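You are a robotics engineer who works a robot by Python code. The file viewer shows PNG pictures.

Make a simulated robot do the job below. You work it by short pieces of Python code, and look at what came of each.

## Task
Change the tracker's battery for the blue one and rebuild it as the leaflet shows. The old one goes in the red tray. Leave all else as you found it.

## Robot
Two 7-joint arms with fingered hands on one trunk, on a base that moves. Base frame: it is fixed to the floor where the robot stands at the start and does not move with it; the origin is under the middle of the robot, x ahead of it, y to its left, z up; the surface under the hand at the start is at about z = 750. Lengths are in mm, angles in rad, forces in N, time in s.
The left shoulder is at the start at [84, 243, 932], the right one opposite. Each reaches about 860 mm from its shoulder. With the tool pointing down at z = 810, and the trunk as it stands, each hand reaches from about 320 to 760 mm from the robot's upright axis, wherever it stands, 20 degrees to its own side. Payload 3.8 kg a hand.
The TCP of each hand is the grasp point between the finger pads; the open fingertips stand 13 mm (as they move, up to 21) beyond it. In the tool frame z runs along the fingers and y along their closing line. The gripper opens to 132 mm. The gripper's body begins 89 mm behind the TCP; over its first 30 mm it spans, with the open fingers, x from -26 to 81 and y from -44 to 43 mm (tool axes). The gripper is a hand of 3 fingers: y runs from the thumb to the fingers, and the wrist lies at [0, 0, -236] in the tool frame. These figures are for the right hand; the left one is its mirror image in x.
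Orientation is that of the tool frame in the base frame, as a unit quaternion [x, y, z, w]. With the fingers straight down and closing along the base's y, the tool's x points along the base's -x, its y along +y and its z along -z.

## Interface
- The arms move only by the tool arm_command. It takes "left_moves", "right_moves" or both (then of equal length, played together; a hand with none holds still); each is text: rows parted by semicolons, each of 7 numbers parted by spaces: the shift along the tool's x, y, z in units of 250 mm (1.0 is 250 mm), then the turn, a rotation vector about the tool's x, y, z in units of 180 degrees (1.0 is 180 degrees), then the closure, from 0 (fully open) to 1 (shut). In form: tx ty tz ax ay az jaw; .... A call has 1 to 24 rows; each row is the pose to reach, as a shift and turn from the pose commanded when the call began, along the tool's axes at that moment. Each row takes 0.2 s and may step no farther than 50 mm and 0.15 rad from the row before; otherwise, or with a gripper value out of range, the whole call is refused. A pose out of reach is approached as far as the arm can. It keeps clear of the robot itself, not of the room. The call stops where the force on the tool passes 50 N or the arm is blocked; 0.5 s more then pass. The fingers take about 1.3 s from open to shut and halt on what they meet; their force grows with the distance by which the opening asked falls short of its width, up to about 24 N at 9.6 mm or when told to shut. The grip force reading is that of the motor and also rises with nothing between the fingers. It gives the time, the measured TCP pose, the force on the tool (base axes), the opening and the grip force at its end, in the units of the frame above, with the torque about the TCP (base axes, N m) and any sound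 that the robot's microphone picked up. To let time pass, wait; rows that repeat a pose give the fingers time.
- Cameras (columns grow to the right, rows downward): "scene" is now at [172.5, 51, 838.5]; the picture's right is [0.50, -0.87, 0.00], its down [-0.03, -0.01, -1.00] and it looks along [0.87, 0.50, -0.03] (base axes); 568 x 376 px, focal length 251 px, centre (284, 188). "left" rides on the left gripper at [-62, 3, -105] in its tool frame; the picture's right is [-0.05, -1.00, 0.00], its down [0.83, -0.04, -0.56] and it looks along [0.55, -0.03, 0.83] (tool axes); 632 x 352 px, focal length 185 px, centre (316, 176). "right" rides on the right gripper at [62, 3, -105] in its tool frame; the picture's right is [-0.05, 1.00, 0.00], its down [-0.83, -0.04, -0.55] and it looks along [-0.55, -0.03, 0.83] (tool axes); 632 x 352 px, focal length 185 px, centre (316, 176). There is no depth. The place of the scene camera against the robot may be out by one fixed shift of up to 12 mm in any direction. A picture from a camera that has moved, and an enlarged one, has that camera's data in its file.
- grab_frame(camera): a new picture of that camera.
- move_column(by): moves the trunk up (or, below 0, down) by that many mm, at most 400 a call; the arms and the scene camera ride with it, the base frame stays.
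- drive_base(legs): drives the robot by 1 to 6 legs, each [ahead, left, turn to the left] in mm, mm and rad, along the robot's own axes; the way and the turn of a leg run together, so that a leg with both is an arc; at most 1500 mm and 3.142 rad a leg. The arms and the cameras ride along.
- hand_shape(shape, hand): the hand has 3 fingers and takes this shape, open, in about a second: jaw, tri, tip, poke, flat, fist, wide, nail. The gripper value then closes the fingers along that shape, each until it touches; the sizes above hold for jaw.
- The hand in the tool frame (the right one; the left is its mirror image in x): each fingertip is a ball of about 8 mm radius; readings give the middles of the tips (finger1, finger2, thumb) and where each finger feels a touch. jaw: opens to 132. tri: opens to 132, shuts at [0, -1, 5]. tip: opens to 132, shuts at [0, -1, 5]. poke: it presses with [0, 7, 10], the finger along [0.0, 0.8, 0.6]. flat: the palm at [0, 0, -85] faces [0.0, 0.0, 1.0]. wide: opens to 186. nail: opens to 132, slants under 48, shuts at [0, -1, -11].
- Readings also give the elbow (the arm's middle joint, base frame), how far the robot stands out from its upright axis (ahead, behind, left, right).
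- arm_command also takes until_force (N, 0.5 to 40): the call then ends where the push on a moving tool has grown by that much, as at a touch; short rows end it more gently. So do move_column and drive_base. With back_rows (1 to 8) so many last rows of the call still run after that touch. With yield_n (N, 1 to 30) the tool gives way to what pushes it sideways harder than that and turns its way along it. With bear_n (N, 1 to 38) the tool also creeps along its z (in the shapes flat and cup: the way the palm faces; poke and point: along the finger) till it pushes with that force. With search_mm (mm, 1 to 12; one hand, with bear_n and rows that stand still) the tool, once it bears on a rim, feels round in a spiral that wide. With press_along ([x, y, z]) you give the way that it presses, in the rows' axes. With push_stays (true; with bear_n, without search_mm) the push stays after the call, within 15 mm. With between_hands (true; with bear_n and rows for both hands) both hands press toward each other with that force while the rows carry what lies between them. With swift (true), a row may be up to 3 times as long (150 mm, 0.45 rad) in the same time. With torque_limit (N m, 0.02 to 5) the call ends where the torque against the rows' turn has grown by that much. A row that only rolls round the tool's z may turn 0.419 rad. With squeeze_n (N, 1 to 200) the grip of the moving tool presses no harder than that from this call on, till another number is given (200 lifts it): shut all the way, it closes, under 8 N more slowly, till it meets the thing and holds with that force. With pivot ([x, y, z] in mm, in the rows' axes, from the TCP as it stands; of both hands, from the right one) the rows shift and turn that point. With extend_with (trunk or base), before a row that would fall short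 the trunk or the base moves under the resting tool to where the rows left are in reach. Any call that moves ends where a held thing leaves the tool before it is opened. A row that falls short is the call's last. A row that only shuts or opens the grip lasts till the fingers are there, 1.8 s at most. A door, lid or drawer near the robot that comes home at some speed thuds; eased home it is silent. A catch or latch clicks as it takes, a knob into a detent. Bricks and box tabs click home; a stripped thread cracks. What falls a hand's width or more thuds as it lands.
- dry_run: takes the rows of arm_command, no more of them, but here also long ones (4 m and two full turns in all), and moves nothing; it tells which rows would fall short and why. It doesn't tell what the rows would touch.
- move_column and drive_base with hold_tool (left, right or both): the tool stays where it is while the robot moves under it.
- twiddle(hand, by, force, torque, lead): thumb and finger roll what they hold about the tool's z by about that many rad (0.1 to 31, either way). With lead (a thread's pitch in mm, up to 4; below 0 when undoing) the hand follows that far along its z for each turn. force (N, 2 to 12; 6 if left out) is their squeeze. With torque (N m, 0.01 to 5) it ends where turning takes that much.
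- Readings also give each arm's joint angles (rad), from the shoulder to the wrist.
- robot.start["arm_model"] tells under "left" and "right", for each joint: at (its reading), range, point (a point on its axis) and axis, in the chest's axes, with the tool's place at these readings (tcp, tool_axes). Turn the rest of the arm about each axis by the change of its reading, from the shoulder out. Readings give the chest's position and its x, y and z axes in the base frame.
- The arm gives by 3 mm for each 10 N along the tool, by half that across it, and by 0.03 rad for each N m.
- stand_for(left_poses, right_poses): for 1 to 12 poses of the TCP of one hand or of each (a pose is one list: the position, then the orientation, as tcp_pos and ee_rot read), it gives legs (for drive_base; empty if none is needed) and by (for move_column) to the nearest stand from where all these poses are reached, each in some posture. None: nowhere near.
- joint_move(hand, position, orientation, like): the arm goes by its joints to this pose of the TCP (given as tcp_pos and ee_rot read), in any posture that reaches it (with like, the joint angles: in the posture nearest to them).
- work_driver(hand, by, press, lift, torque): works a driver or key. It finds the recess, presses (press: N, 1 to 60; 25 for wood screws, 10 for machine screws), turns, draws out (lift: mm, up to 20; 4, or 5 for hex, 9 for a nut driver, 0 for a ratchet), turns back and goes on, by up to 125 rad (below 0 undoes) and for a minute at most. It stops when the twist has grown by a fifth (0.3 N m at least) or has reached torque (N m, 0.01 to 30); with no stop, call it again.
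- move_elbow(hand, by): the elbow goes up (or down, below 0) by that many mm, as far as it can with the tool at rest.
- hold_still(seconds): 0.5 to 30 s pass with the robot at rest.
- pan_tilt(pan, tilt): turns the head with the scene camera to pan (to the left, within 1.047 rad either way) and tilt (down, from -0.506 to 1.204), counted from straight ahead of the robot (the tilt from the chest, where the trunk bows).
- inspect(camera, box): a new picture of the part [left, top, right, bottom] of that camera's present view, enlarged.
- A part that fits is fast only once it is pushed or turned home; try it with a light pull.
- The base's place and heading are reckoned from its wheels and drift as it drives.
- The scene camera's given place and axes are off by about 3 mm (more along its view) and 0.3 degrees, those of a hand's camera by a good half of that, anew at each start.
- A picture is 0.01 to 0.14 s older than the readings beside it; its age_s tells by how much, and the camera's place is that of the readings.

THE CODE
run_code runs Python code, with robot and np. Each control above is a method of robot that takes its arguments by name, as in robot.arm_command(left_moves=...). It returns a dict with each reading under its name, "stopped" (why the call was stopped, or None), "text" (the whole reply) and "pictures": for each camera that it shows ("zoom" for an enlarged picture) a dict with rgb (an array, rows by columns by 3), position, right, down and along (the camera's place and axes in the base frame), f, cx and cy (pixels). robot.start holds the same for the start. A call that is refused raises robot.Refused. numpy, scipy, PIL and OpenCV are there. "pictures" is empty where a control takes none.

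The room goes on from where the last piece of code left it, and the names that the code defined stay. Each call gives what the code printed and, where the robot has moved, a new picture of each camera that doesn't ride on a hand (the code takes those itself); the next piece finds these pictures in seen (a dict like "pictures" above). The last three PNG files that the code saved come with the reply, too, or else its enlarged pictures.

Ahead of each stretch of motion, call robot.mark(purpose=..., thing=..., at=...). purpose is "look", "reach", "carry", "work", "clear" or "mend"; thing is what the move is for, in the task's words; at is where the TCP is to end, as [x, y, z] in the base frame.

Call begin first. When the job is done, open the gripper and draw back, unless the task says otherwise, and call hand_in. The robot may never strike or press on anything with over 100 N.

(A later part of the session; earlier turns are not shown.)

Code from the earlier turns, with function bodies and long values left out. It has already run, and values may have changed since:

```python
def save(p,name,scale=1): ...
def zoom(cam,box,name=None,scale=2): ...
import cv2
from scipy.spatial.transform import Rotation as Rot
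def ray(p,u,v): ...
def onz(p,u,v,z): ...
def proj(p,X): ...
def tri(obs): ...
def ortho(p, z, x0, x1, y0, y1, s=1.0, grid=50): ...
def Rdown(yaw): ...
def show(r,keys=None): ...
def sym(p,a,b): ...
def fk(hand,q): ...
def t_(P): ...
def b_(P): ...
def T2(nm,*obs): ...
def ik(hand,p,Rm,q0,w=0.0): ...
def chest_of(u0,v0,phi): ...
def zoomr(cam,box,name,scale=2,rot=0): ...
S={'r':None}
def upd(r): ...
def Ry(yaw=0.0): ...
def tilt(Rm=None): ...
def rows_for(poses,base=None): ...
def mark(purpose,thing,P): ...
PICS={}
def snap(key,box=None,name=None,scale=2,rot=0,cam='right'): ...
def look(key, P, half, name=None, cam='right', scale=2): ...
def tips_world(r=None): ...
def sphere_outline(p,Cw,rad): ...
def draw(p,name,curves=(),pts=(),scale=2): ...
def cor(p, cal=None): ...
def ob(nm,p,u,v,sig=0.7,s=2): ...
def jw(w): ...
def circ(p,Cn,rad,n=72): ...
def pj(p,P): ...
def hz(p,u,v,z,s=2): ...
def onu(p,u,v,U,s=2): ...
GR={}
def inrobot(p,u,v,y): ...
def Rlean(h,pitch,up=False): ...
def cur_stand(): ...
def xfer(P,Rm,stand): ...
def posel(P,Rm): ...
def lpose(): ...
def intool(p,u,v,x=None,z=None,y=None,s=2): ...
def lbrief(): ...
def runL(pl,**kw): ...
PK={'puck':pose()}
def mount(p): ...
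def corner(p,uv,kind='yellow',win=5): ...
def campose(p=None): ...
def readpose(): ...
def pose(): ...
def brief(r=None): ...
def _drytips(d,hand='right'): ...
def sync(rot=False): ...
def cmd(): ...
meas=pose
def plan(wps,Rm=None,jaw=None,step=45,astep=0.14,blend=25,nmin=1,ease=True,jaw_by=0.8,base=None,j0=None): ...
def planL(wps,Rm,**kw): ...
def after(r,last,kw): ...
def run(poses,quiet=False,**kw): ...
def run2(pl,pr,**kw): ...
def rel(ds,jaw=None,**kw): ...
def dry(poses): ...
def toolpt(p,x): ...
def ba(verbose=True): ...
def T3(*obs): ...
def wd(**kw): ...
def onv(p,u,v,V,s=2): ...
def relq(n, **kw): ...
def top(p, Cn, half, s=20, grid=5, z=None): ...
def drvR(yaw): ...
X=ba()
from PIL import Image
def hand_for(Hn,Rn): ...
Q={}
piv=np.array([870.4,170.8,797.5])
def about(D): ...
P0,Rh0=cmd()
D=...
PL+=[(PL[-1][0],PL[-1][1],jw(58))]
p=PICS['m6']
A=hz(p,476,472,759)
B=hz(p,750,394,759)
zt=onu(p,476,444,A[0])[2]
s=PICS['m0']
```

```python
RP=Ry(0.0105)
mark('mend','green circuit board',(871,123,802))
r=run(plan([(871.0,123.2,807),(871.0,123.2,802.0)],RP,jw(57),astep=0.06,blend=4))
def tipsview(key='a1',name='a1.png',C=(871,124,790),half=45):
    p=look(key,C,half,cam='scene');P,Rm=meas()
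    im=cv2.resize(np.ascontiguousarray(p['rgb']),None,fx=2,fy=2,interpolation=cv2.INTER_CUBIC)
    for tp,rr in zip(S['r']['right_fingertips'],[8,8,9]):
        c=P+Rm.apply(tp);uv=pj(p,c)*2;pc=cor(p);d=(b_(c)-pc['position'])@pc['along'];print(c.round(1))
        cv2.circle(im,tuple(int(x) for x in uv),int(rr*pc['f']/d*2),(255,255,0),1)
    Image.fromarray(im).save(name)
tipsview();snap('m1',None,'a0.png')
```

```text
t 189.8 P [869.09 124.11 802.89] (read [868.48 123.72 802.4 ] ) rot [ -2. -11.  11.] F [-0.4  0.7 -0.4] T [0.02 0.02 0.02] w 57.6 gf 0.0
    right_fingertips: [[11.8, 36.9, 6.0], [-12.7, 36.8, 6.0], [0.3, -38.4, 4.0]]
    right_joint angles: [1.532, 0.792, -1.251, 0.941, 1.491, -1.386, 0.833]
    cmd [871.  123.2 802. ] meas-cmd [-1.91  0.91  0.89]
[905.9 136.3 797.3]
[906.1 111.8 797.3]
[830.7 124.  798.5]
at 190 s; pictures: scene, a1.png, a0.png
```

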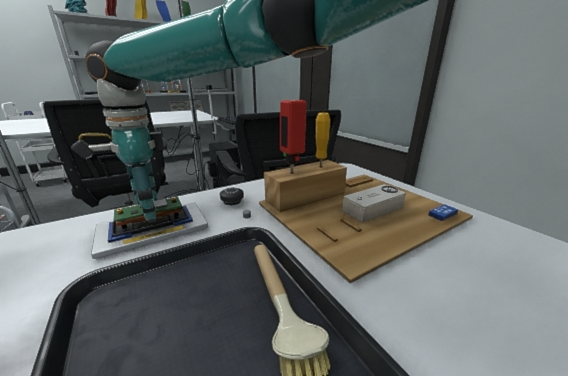

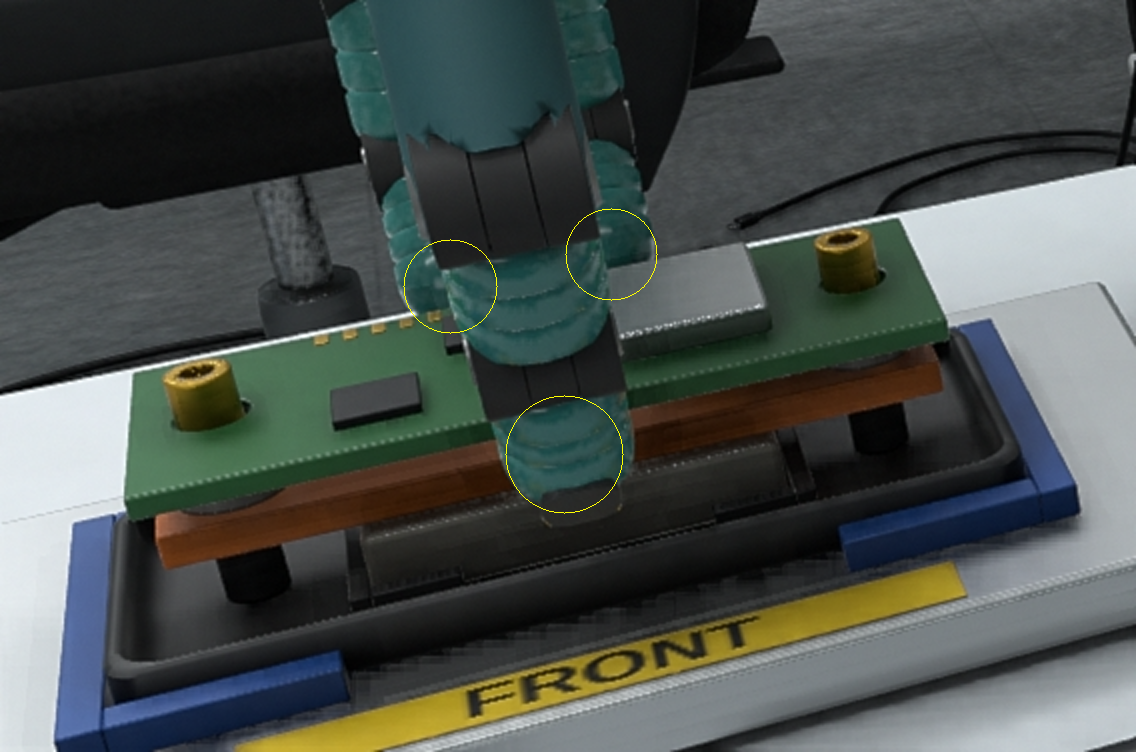

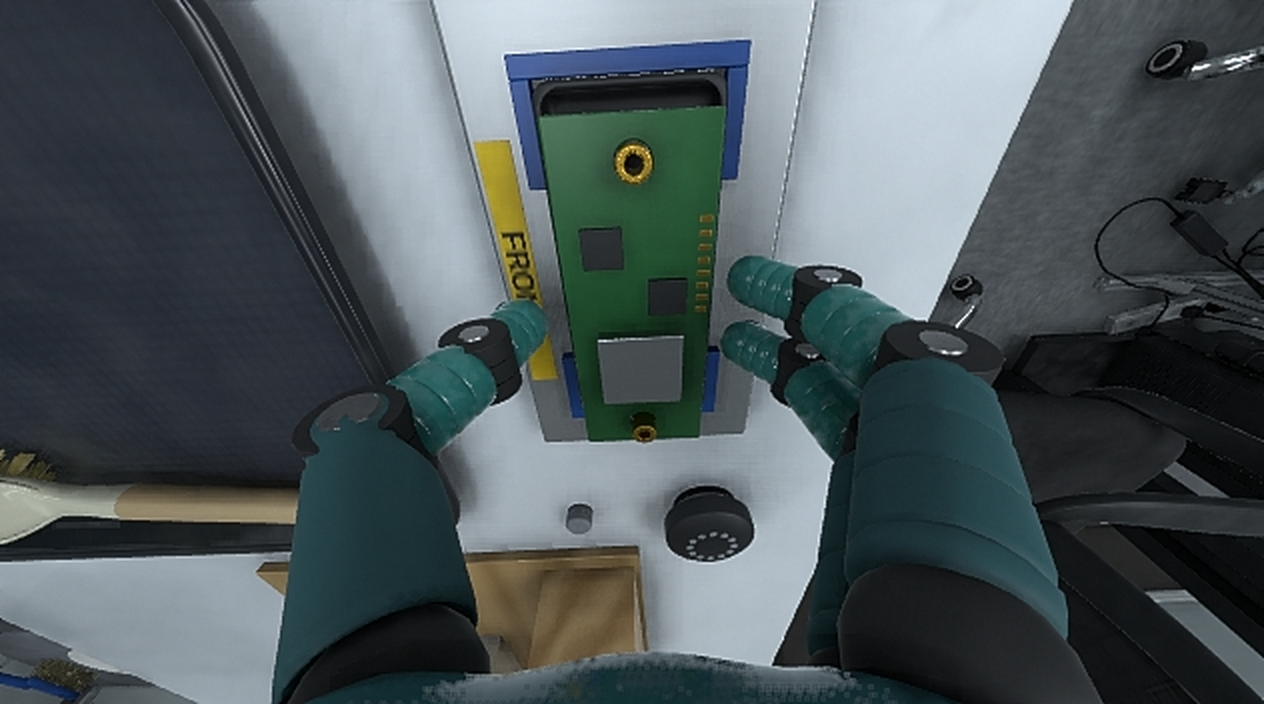

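```python
p0,_=cmd();pp=p0+np.array([0.3,0,-0.7])
r=run([(pp,RP,S['jaw']),(pp,RP,1.0)],squeeze_n=5)
tipsview();look('b0',(871,124,798),60,'a0.png')
```

```text
t 191.2 P [869.97 123.79 802.3 ] (read [869.72 123.89 802.5 ] ) rot [ -2. -12.  11.] F [0.3 0.4 0.3] T [-0.   -0.01  0.  ] w 42.2 gf 5.0
    right_fingertips: [[11.5, 28.5, 4.0], [-12.2, 29.0, 5.7], [0.2, -29.9, 3.6]]
    right_touch: [[12.0, 23.9, 5.1], [-11.5, 23.3, 5.5], [0.6, -23.3, 4.2]]
    right_joint angles: [1.531, 0.789, -1.25, 0.935, 1.489, -1.384, 0.831]
    cmd [871.3 123.2 801.3] meas-cmd [-1.33  0.59  1.  ]
[898.4 135.6 798.6]
[899.2 111.9 797. ]
[840.1 123.6 798.3]
at 191 s; pictures: scene, a1.png, a0.png
```

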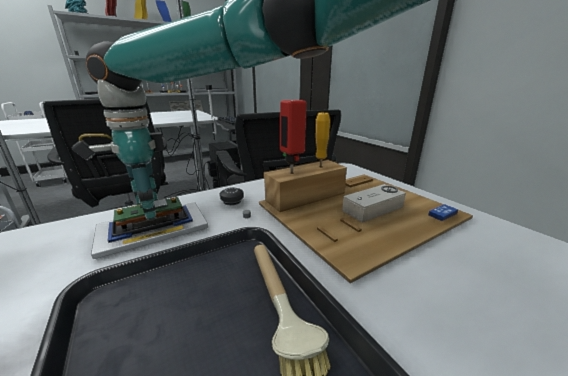

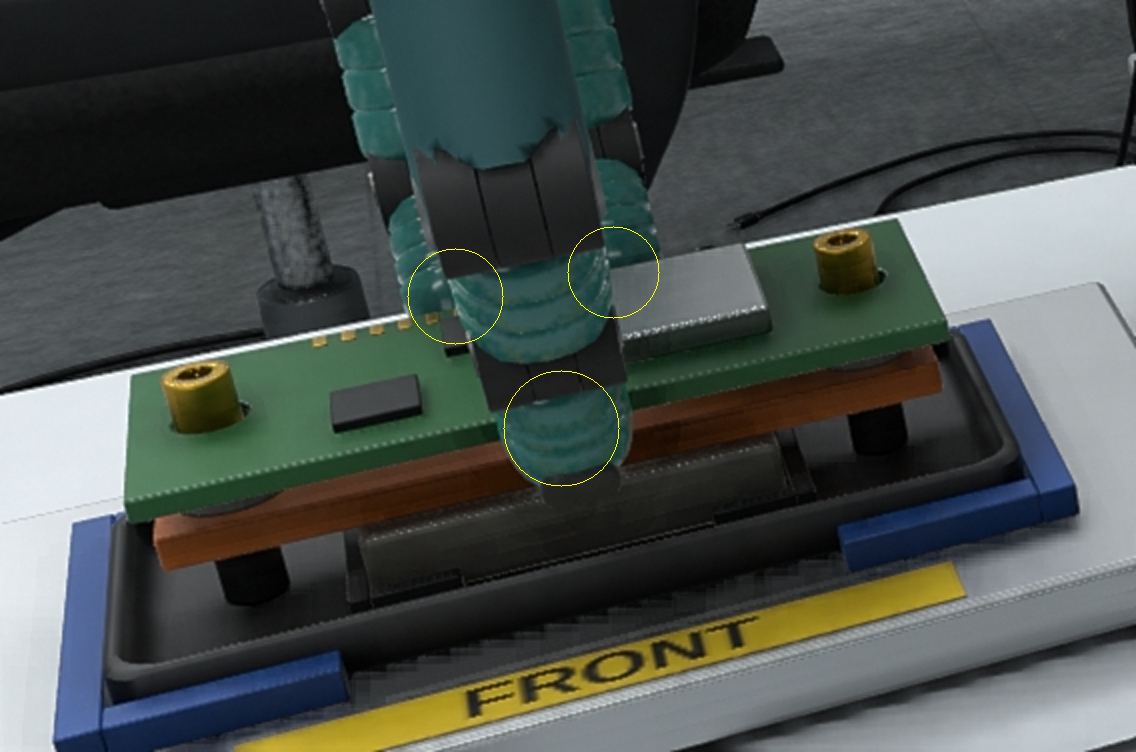

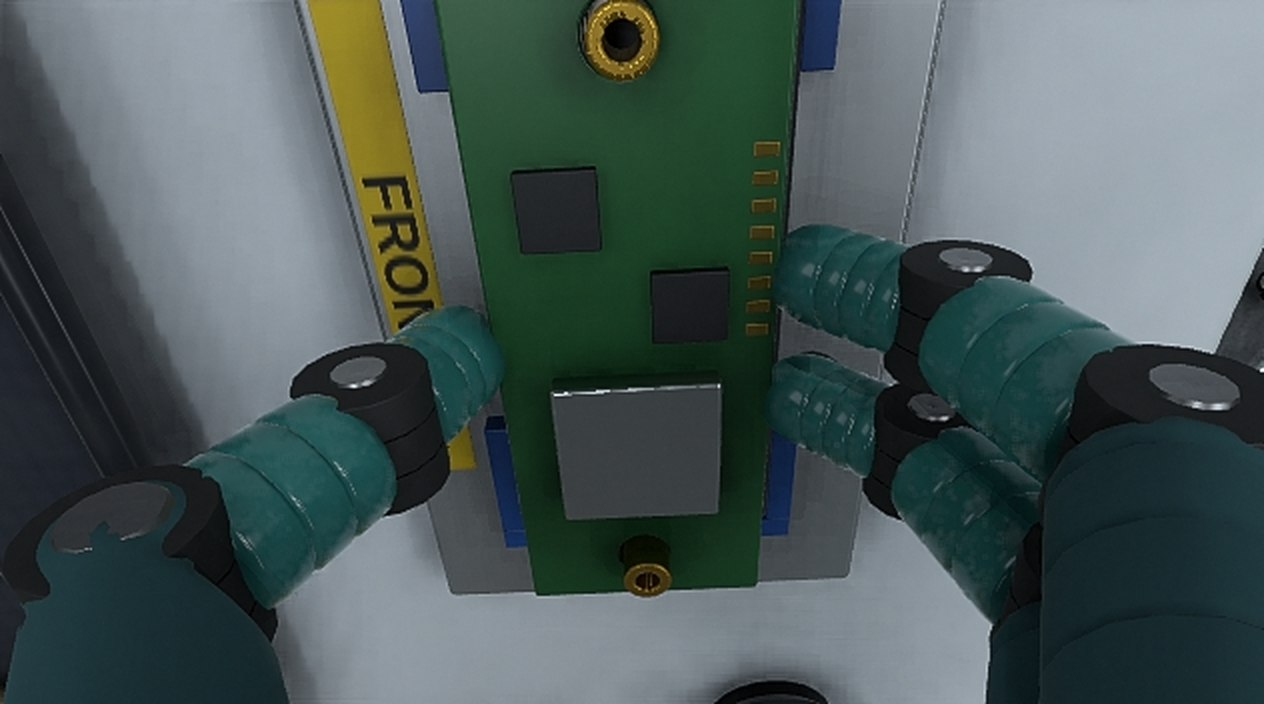

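```python
GR['pcb']=dict(cmd=cmd(),meas=meas())
look('p0a',(870,168,802),22);look('p0b',(871,80,802),22);look('p0s',(871,124,790),45,cam='scene')
mark('carry','green circuit board',(838,-401,773))
r=rel([(-0.2,0,1.2),(-0.4,0,3.2),(-0.5,0,5)],until_force=3)
look('a1',(871,124,790),45,'a1.png',cam='scene');look('b1',(871,124,803),60,'a0.png')
```

```text
t 192.2 P [870.01 123.07 805.47] (read [870.34 122.7  805.9 ] ) rot [ -2. -12.  11.] F [ 0.5 -0.4  0.3] T [ 0.03 -0.01  0.  ] w 41.8 gf 4.6
    right_fingertips: [[11.5, 28.5, 4.0], [-12.2, 29.0, 5.7], [0.2, -29.9, 3.6]]
    right_touch: [[11.4, 22.7, 5.3], [-11.4, 23.0, 5.1], [0.2, -22.7, 3.6]]
    right_joint angles: [1.536, 0.794, -1.248, 0.942, 1.491, -1.391, 0.834]
    cmd [870.8 123.2 806.3] meas-cmd [-0.79 -0.13 -0.83]
at 192 s; pictures: scene, a1.png, a0.png
```

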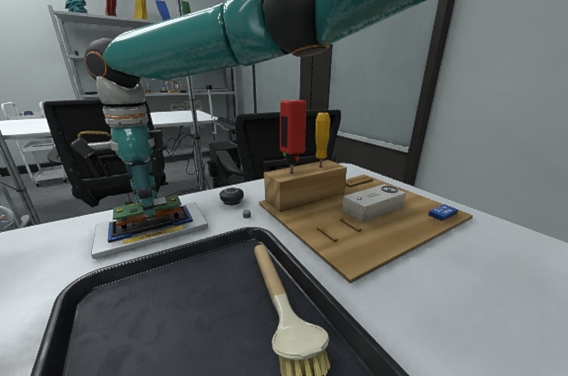

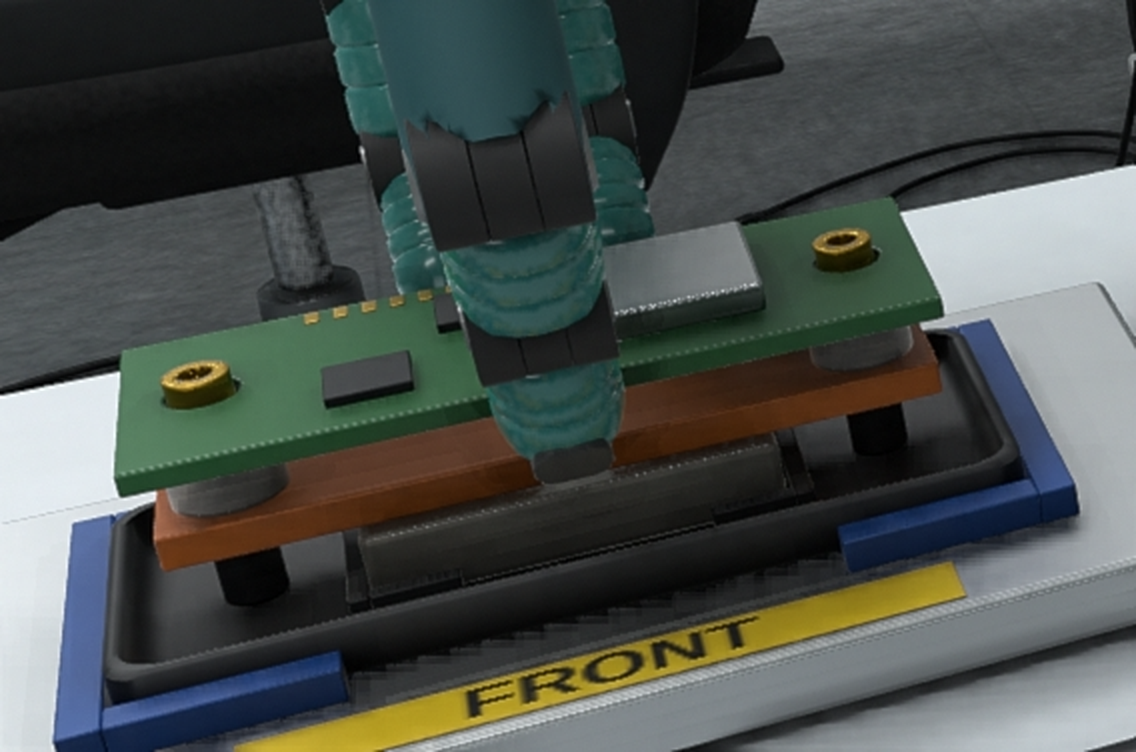

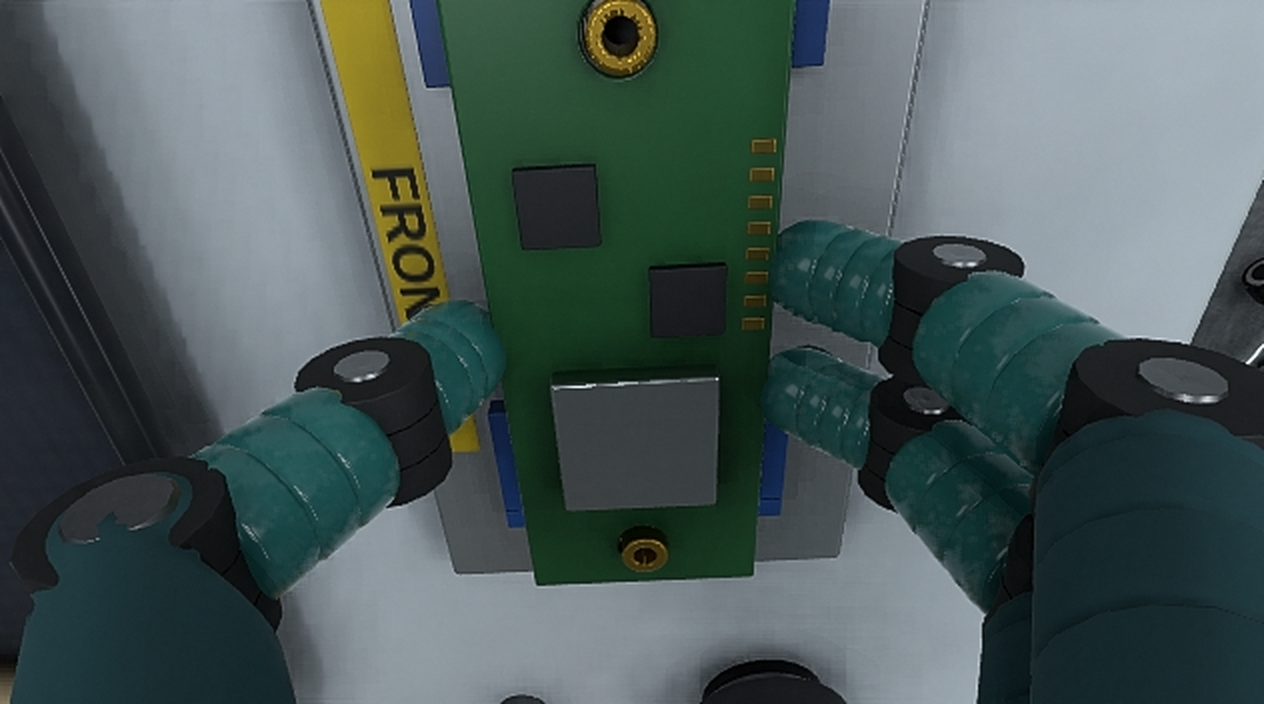

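```python
r=rel([(0,0,2),(0,0,5),(0,0,9),(0,0,14),(0,0,19)],until_force=3)
look('p1s',(871,124,800),45,'a1.png',cam='scene');look('b1',(871,124,820),60,'a0.png');look('p1a',(870,168,818),22);look('p1b',(871,80,818),22)
GR['pcb1']=dict(cmd=cmd(),meas=meas())
```

```text
t 193.6 P [868.25 122.11 825.52] (read [868.11 122.47 826.1 ] ) rot [ -2. -12.  11.] F [-0.6 -0.8 -0.2] T [ 0.01 -0.01  0.  ] w 41.9 gf 5.5
    right_fingertips: [[11.5, 28.5, 4.0], [-11.7, 28.7, 6.7], [0.2, -29.9, 3.6]]
    right_touch: [[11.8, 23.1, 5.3], [-12.1, 22.7, 5.3], [0.4, -23.0, 4.0]]
    right_joint angles: [1.555, 0.822, -1.234, 0.984, 1.496, -1.426, 0.852]
    cmd [870.8 123.2 825.3] meas-cmd [-2.55 -1.09  0.22]
at 194 s; pictures: scene, a1.png, a0.png
```

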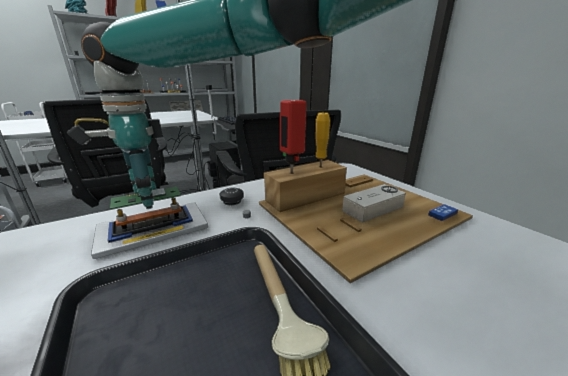

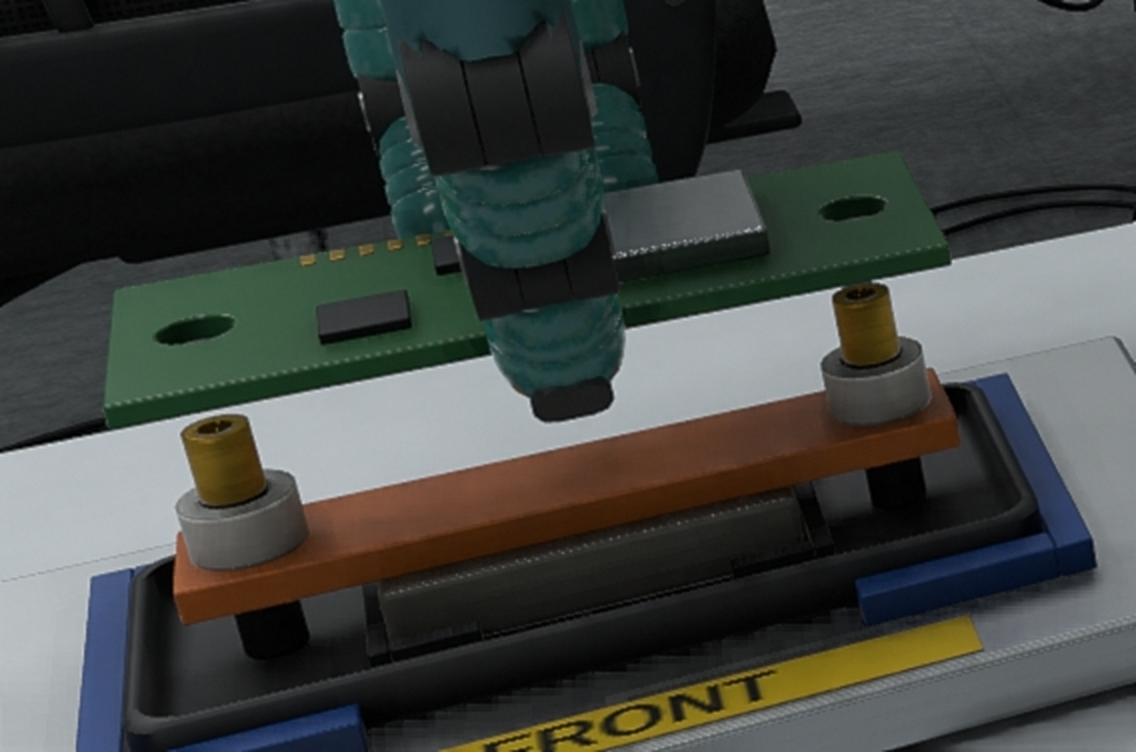

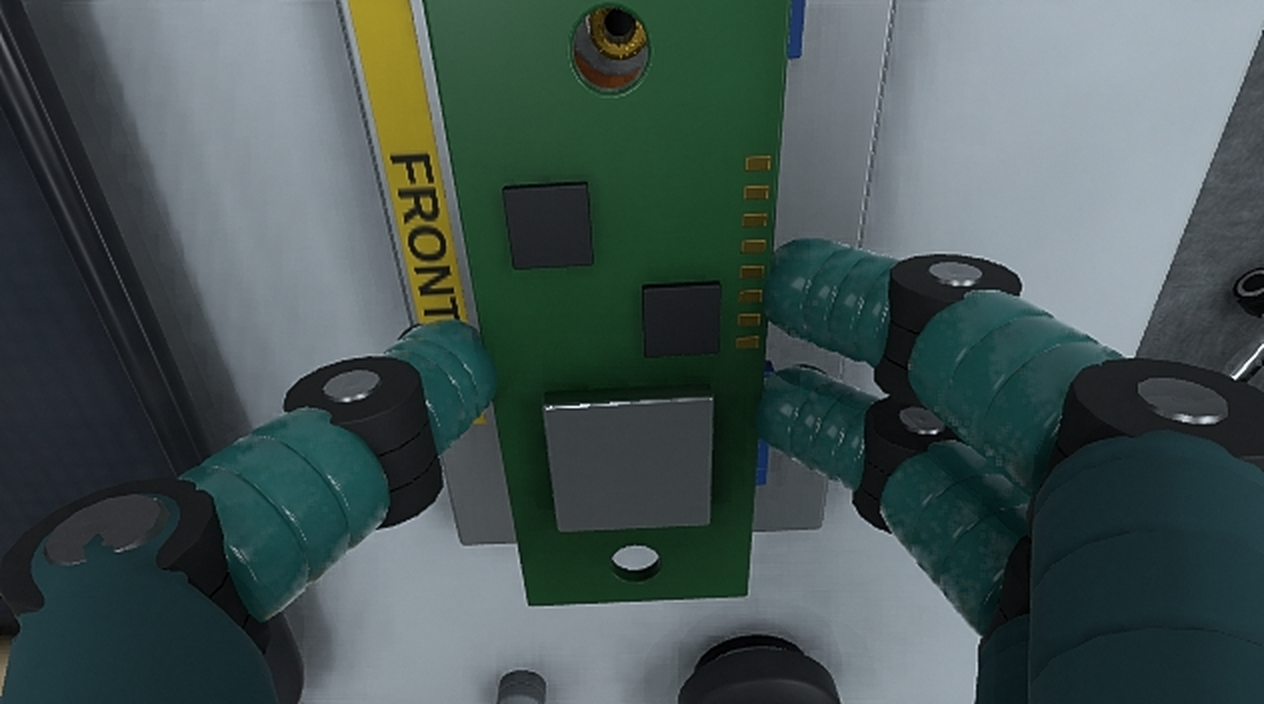

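```python
print(cmd()[0],tilt(cmd()[1]));sync(True);print(cmd()[0],tilt(cmd()[1])*1000,meas()[0],tilt()*1000)
RH=Ry(0.035)
path=plan([(850,95,842),(712,-50,842),(712,-385,838),(838,-402,815),(838,-402,786)],RH,blend=55,step=48)
dry(path)
```

```text
[870.8 123.2 825.3] [0.   0.   0.01]
[869.69 122.73 825.56] [-0.49 -9.68 10.14] [868.25 122.11 825.52] [ -1.75 -11.81  10.51]
17 every row is in reach
at 194 s; pictures: scene
```

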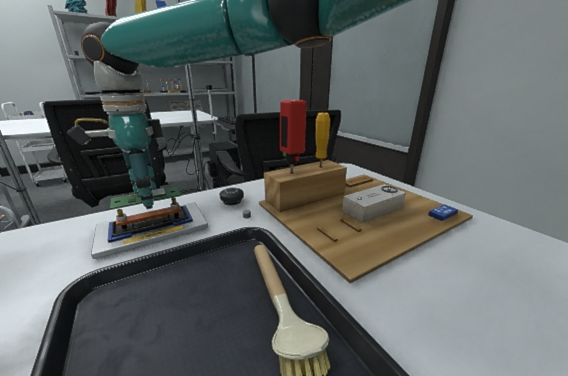

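```python
mark('carry','green circuit board',(838,-402,773))
r=run(plan([(850,95,842),(712,-50,842),(712,-388,838),(838,-402,815),(838,-402,786)],RH,blend=55,step=42))
look('h0',(838,-402,770),45,'a1.png',cam='scene');snap('h1',None,'a0.png')
```

```text
t 198.1 P [ 838.05 -399.75  785.87] (read [ 836.73 -399.49  786.  ] ) rot [-1. -2. 37.] F [-0.6  0.4  0.5] T [ 0.01 -0.01 -0.02] w 41.7 gf 4.8
    right_fingertips: [[11.5, 28.5, 4.0], [-11.7, 28.7, 6.7], [0.2, -29.9, 3.6]]
    right_touch: [[11.8, 23.7, 5.2], [-11.6, 23.2, 4.7], [-0.1, -23.3, 3.5]]
    right_joint angles: [1.107, 1.344, -1.325, 0.41, 2.063, -1.267, -0.415]
    cmd [ 838. -402.  786.] meas-cmd [ 0.05  2.25 -0.13]
at 198 s; pictures: scene, a1.png, a0.png
```

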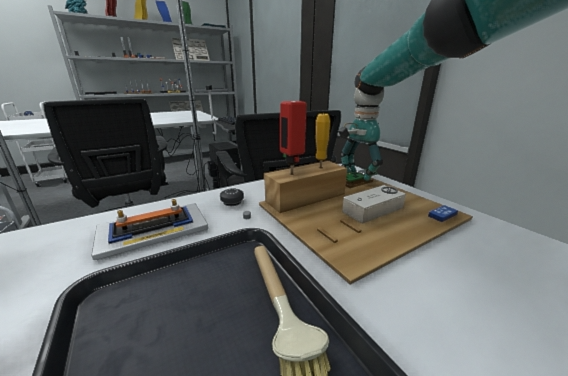

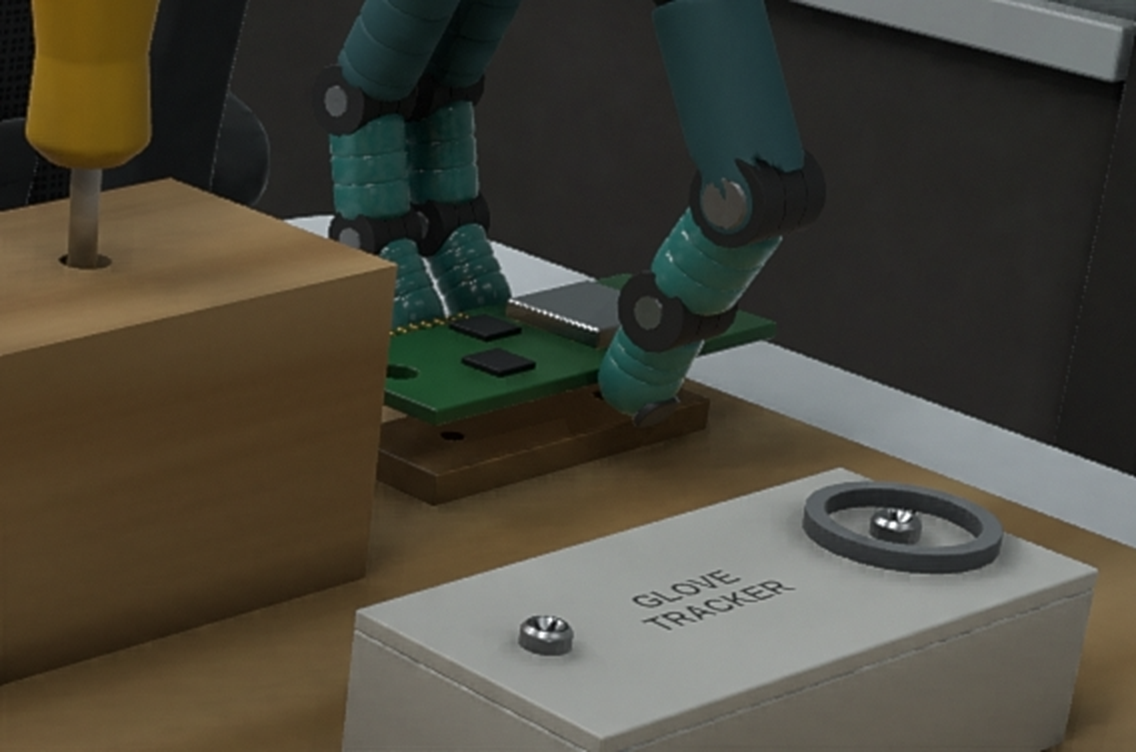

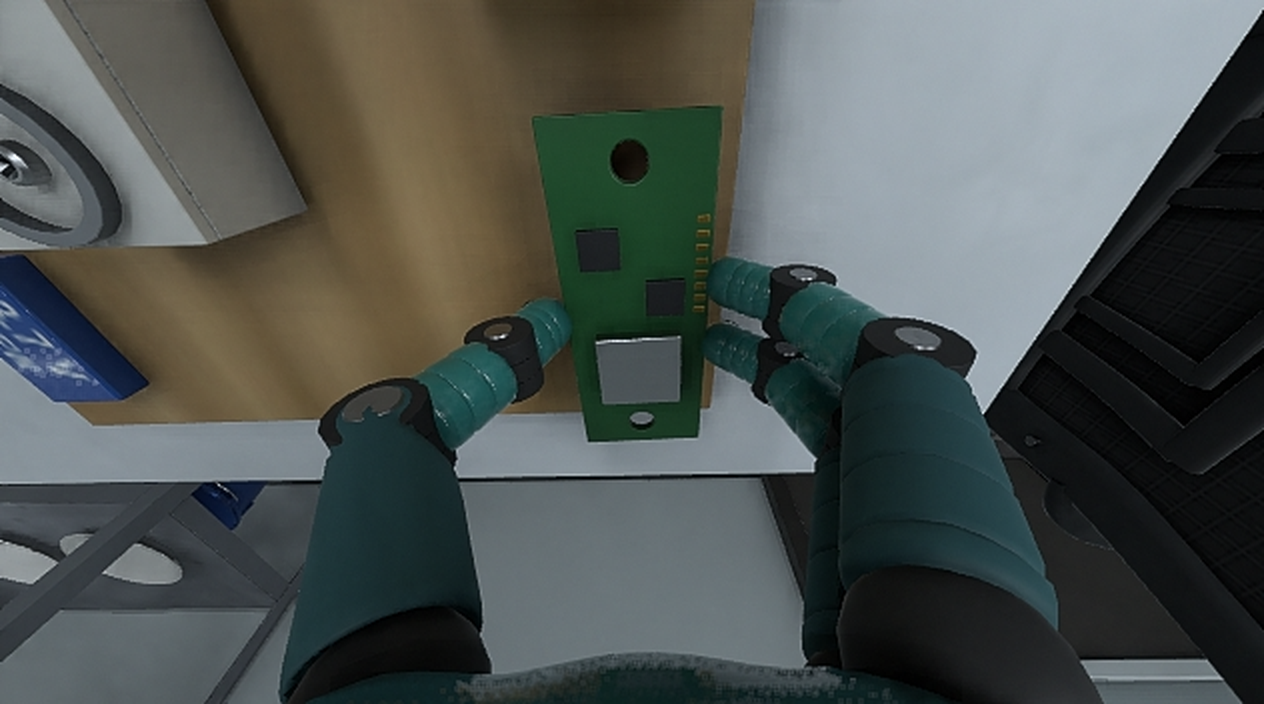

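```python
s,h=PICS['h0'],PICS['h1']
print('pcb FL',T3((s,436,407),(h,532,117)),'FR',T3((s,775,321),(h,588,441)))
print('pcb by hand cam',hz(h,532,117,782.6),hz(h,588,441,782.6),hz(h,722,106,782.6))
print('pcb by scene',hz(s,436,407,782.6),hz(s,775,321,782.6))
print('holder',hz(s,434,477,766.1),hz(s,708,400,766.1))
print('board corner',hz(h,711,407,759),T3((PICS['m6'],643,314),(h,711,407)))
print('cover BR bottom',hz(h,306,210,759))
print('batt',hz(h,149,383,759),hz(h,128,401,769),hz(h,52,402,769))
```

```text
pcb FL (array([ 814.59, -344.17,  787.35]), [1.36, 1.36]) FR (array([ 818.63, -456.95,  785.28]), [1.93, 1.93])
pcb by hand cam [ 814.48 -343.3   782.6 ] [ 819.12 -457.24  782.6 ] [ 860.45 -341.63  782.6 ]
pcb by scene [ 823.03 -354.8   782.6 ] [ 825.57 -467.85  782.6 ]
holder [ 821.47 -355.07  766.1 ] [ 825.07 -447.46  766.1 ]
board corner [ 874.93 -460.88  759.  ] (array([ 873.59, -460.87,  761.22]), [1.79, 1.79])
cover BR bottom [ 729.02 -369.41  759.  ]
batt [ 621.61 -442.23  759.  ] [ 622.04 -444.02  769.  ] [ 589.36 -444.05  769.  ]
at 198 s; pictures: none, as the robot has not moved
```

```python
r=rel([(-2,3,-2),(-4.3,6,-5),(-4.7,6.6,-8),(-4.7,6.6,-10.5),(-4.7,6.6,-12.5),(-4.7,6.6,-14),(-4.7,6.6,-15.5)],until_force=2.0)
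look('h0',(838,-402,770),45,'a1.png',cam='scene');snap('h1',None,'a0.png')
```

```text
t 200.1 P [ 832.79 -395.54  774.53] (read [ 833.  -395.2  774.1] ) rot [-1. -1. 38.] F [0.7 0.1 1.6] T [ 0.04 -0.    0.02] w 41.7 gf 4.9
    right_fingertips: [[11.5, 28.5, 4.0], [-12.0, 29.4, 5.0], [0.2, -29.9, 3.6]]
    right_touch: [[11.5, 22.2, 4.6], [-11.8, 23.1, 5.2], [0.4, -23.1, 4.2]]
    right_joint angles: [1.065, 1.379, -1.316, 0.518, 2.065, -1.213, -0.361]
    stopped in row 7 (right hand): the force on the tool changed by as much as was asked; the commanded pose now lies on the row's line, as far along as the tool got
    cmd [ 833.04 -395.24  773.08] meas-cmd [-0.25 -0.3   1.45]
at 200 s; pictures: scene, a1.png, a0.png
```

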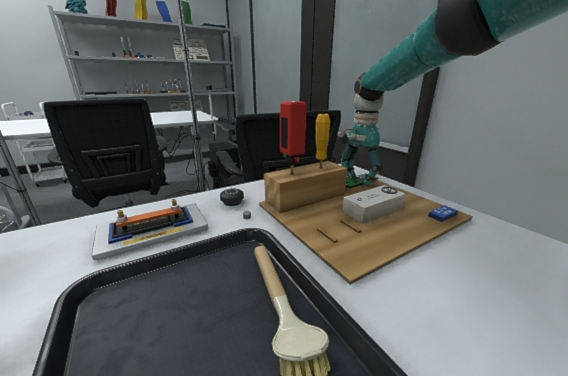

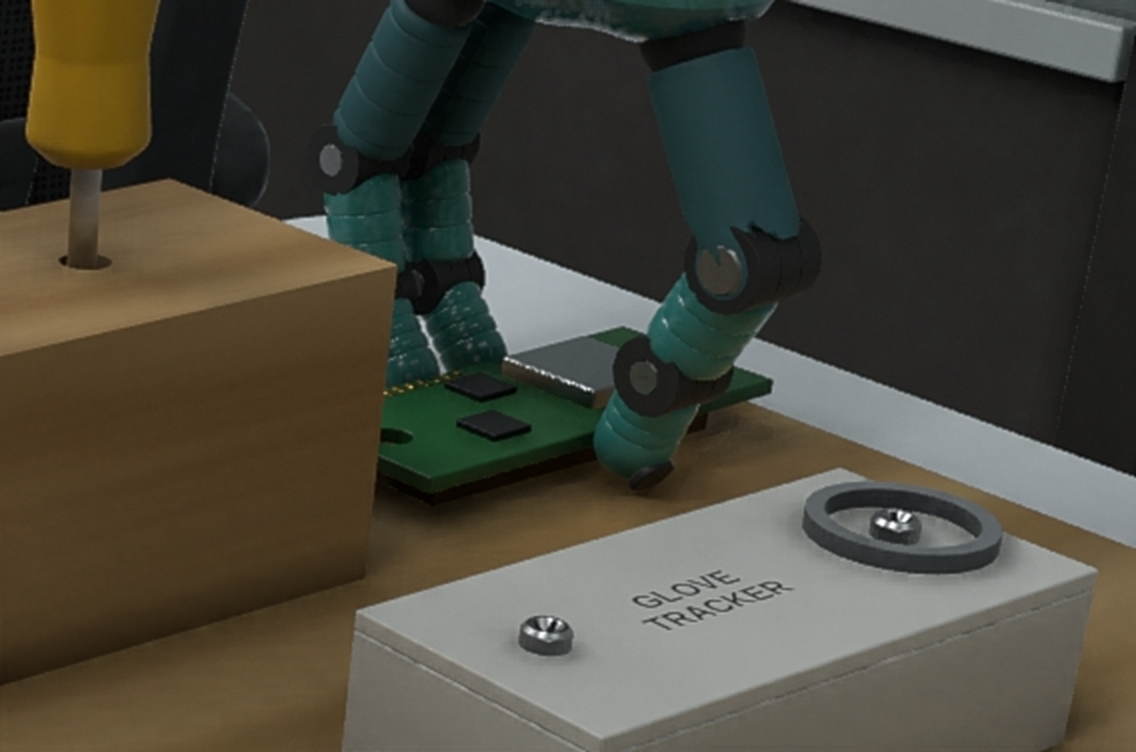

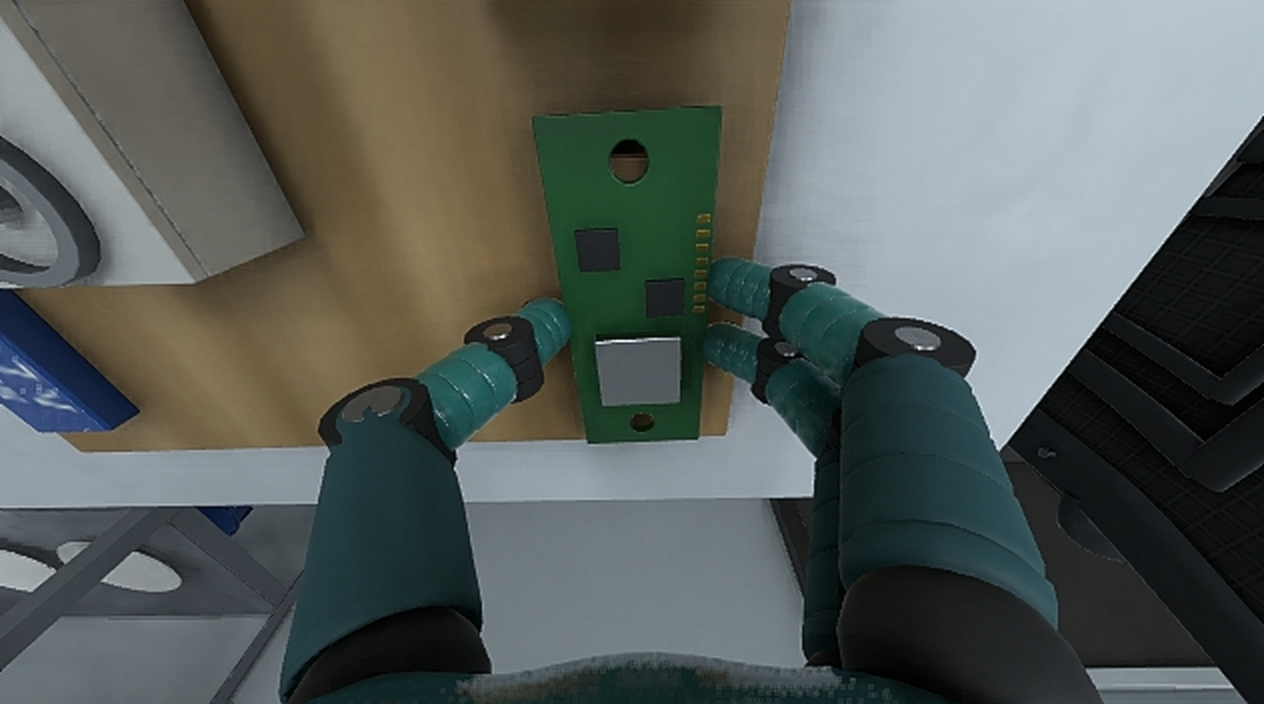

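```python
PK['pcb']=dict(cmd=cmd(),meas=meas())
mark('clear','green circuit board',(833,-395,812))
p0,Rm=cmd()
r=run([(p0,Rm,jw(56))],quiet=True)
snap('h2',None,'a2.png')
r=run(plan([p0+[0,0,38],(760,-392,835)],Rm,jw(56),blend=20,ease=False,step=30)[:],quiet=True)
snap('h3',None,'a0.png');look('h4',(606,-412,765),45,'a1.png')
brief()
```

```text
t 202.5 P [ 758.97 -390.7   836.62] (read [ 758.94 -390.64  836.3 ] ) rot [-3. -2. 36.] F [ 1.   0.4 -0.7] T [ 0.02 -0.04  0.  ] w 54.7 gf 0.0
    right_fingertips: [[11.1, 36.7, 4.7], [-11.6, 36.1, 5.9], [1.2, -37.0, 3.6]]
    right_joint angles: [0.944, 1.827, -1.3, 1.229, 2.091, -1.061, -0.115]
at 202 s; pictures: scene, a2.png, a0.png, a1.png
```

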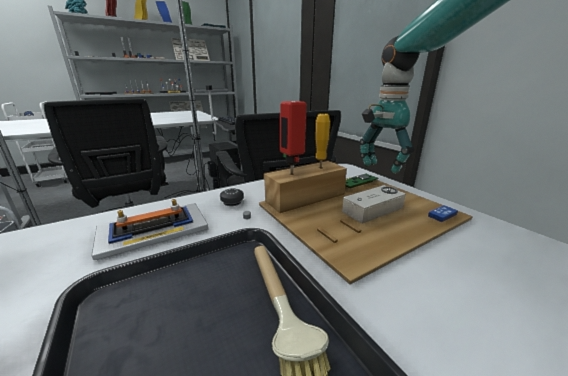

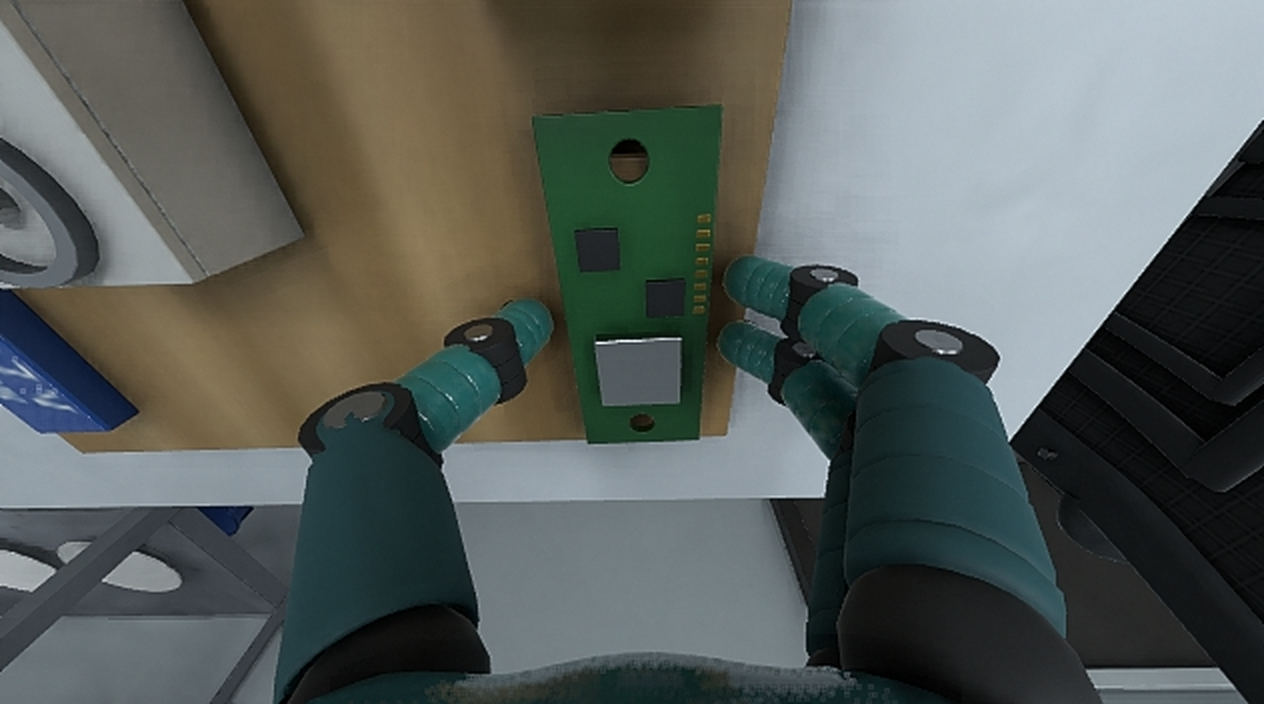

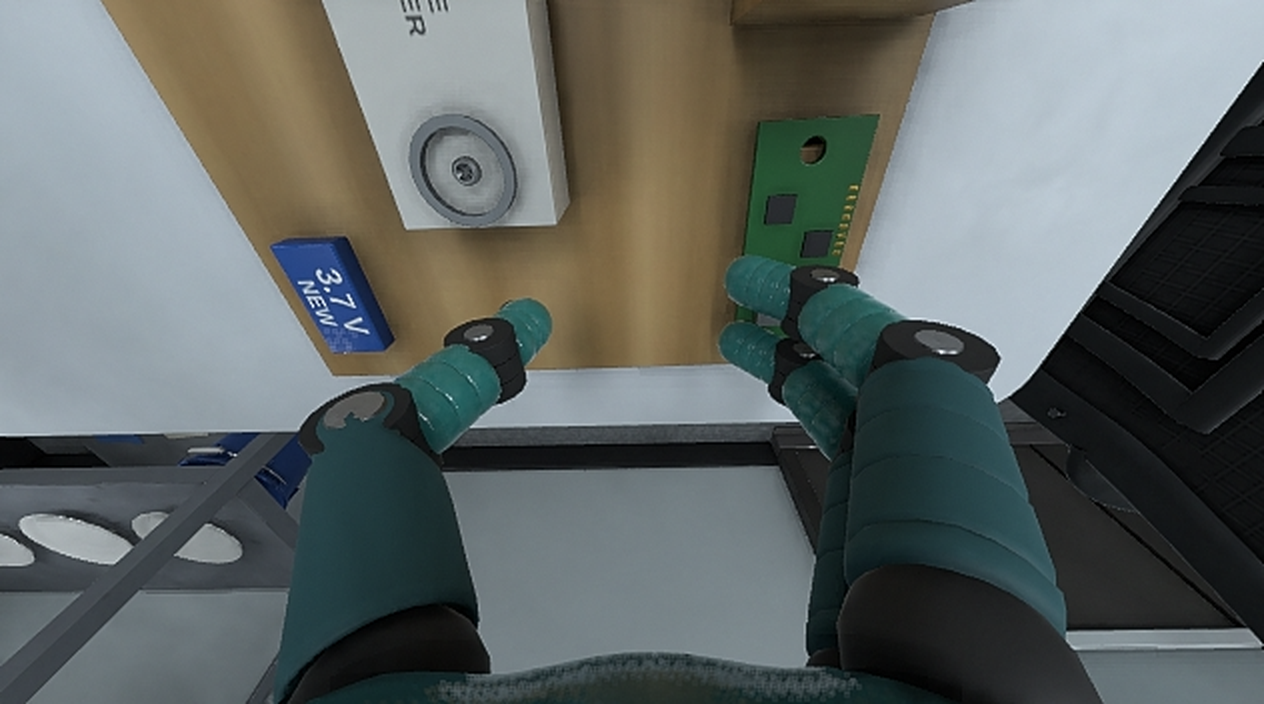

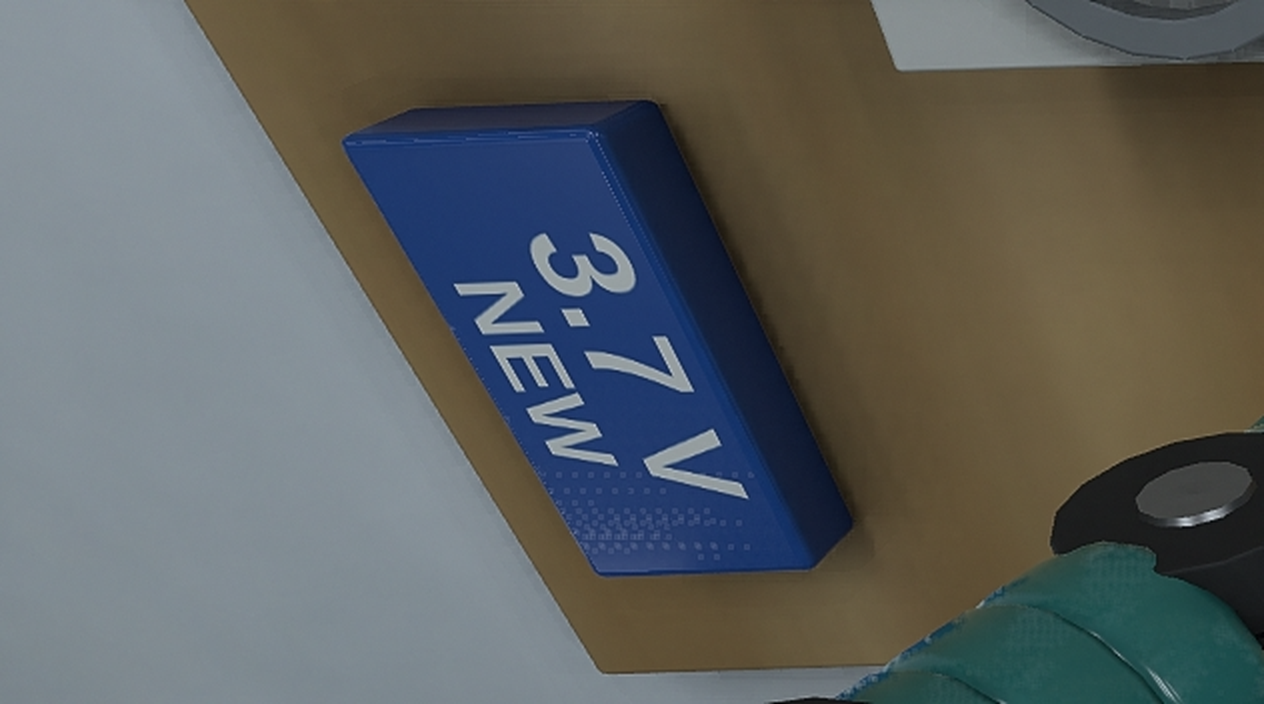

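```python
h=PICS['h4']
A=hz(h,656,100,759);B=hz(h,855,523,759);Cc=hz(h,414,108,759);print('bottom',A,B,Cc)
print('height',onu(h,595,133,A[0]),onu(h,812,571,B[0]))
zt=onu(h,595,133,A[0])[2]
NB=[hz(h,*q,zt) for q in [(341,140),(595,133),(812,571),(596,577)]];print(np.round(NB,1),np.mean(NB,0))
X['newbat']=np.mean(NB,0)
mark('reach','orange bar',(871,124,792))
r=run(plan([(712,-360,842),(712,-50,842),(850,105,842),(870.9,123.8,830)],RP,jw(44),blend=55,step=46))
look('m0',(871,124,790),45,'a1.png',cam='scene');snap('m1',None,'a0.png');look('m2',(870,168,795),20,'a2.png');look('m3',(871,80,795),20)
```

```text
bottom [ 619.28 -384.07  759.  ] [ 620.83 -443.63  759.  ] [ 590.1  -384.61  759.  ]
height [ 619.28 -384.41  770.15] [ 620.83 -444.08  770.41]
[[ 590.2 -384.8  770.2]
 [ 619.3 -384.4  770.2]
 [ 620.6 -444.3  770.2]
 [ 591.1 -444.8  770.2]] [ 605.31 -414.56  770.15]
t 206.1 P [871.98 122.3  828.87] (read [871.62 122.43 829.  ] ) rot [-1.  1. 12.] F [ 0.4 -0.   0.2] T [ 0.04  0.03 -0.04] w 45.0 gf 0.1
    right_fingertips: [[12.2, 30.1, 4.9], [-12.2, 31.3, 4.3], [0.3, -31.0, 4.4]]
    right_joint angles: [1.531, 0.789, -1.168, 0.929, 1.454, -1.463, 0.813]
    cmd [870.9 123.8 830. ] meas-cmd [ 1.08 -1.5  -1.13]
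at 206 s; pictures: scene, a1.png, a0.png, a2.png
```

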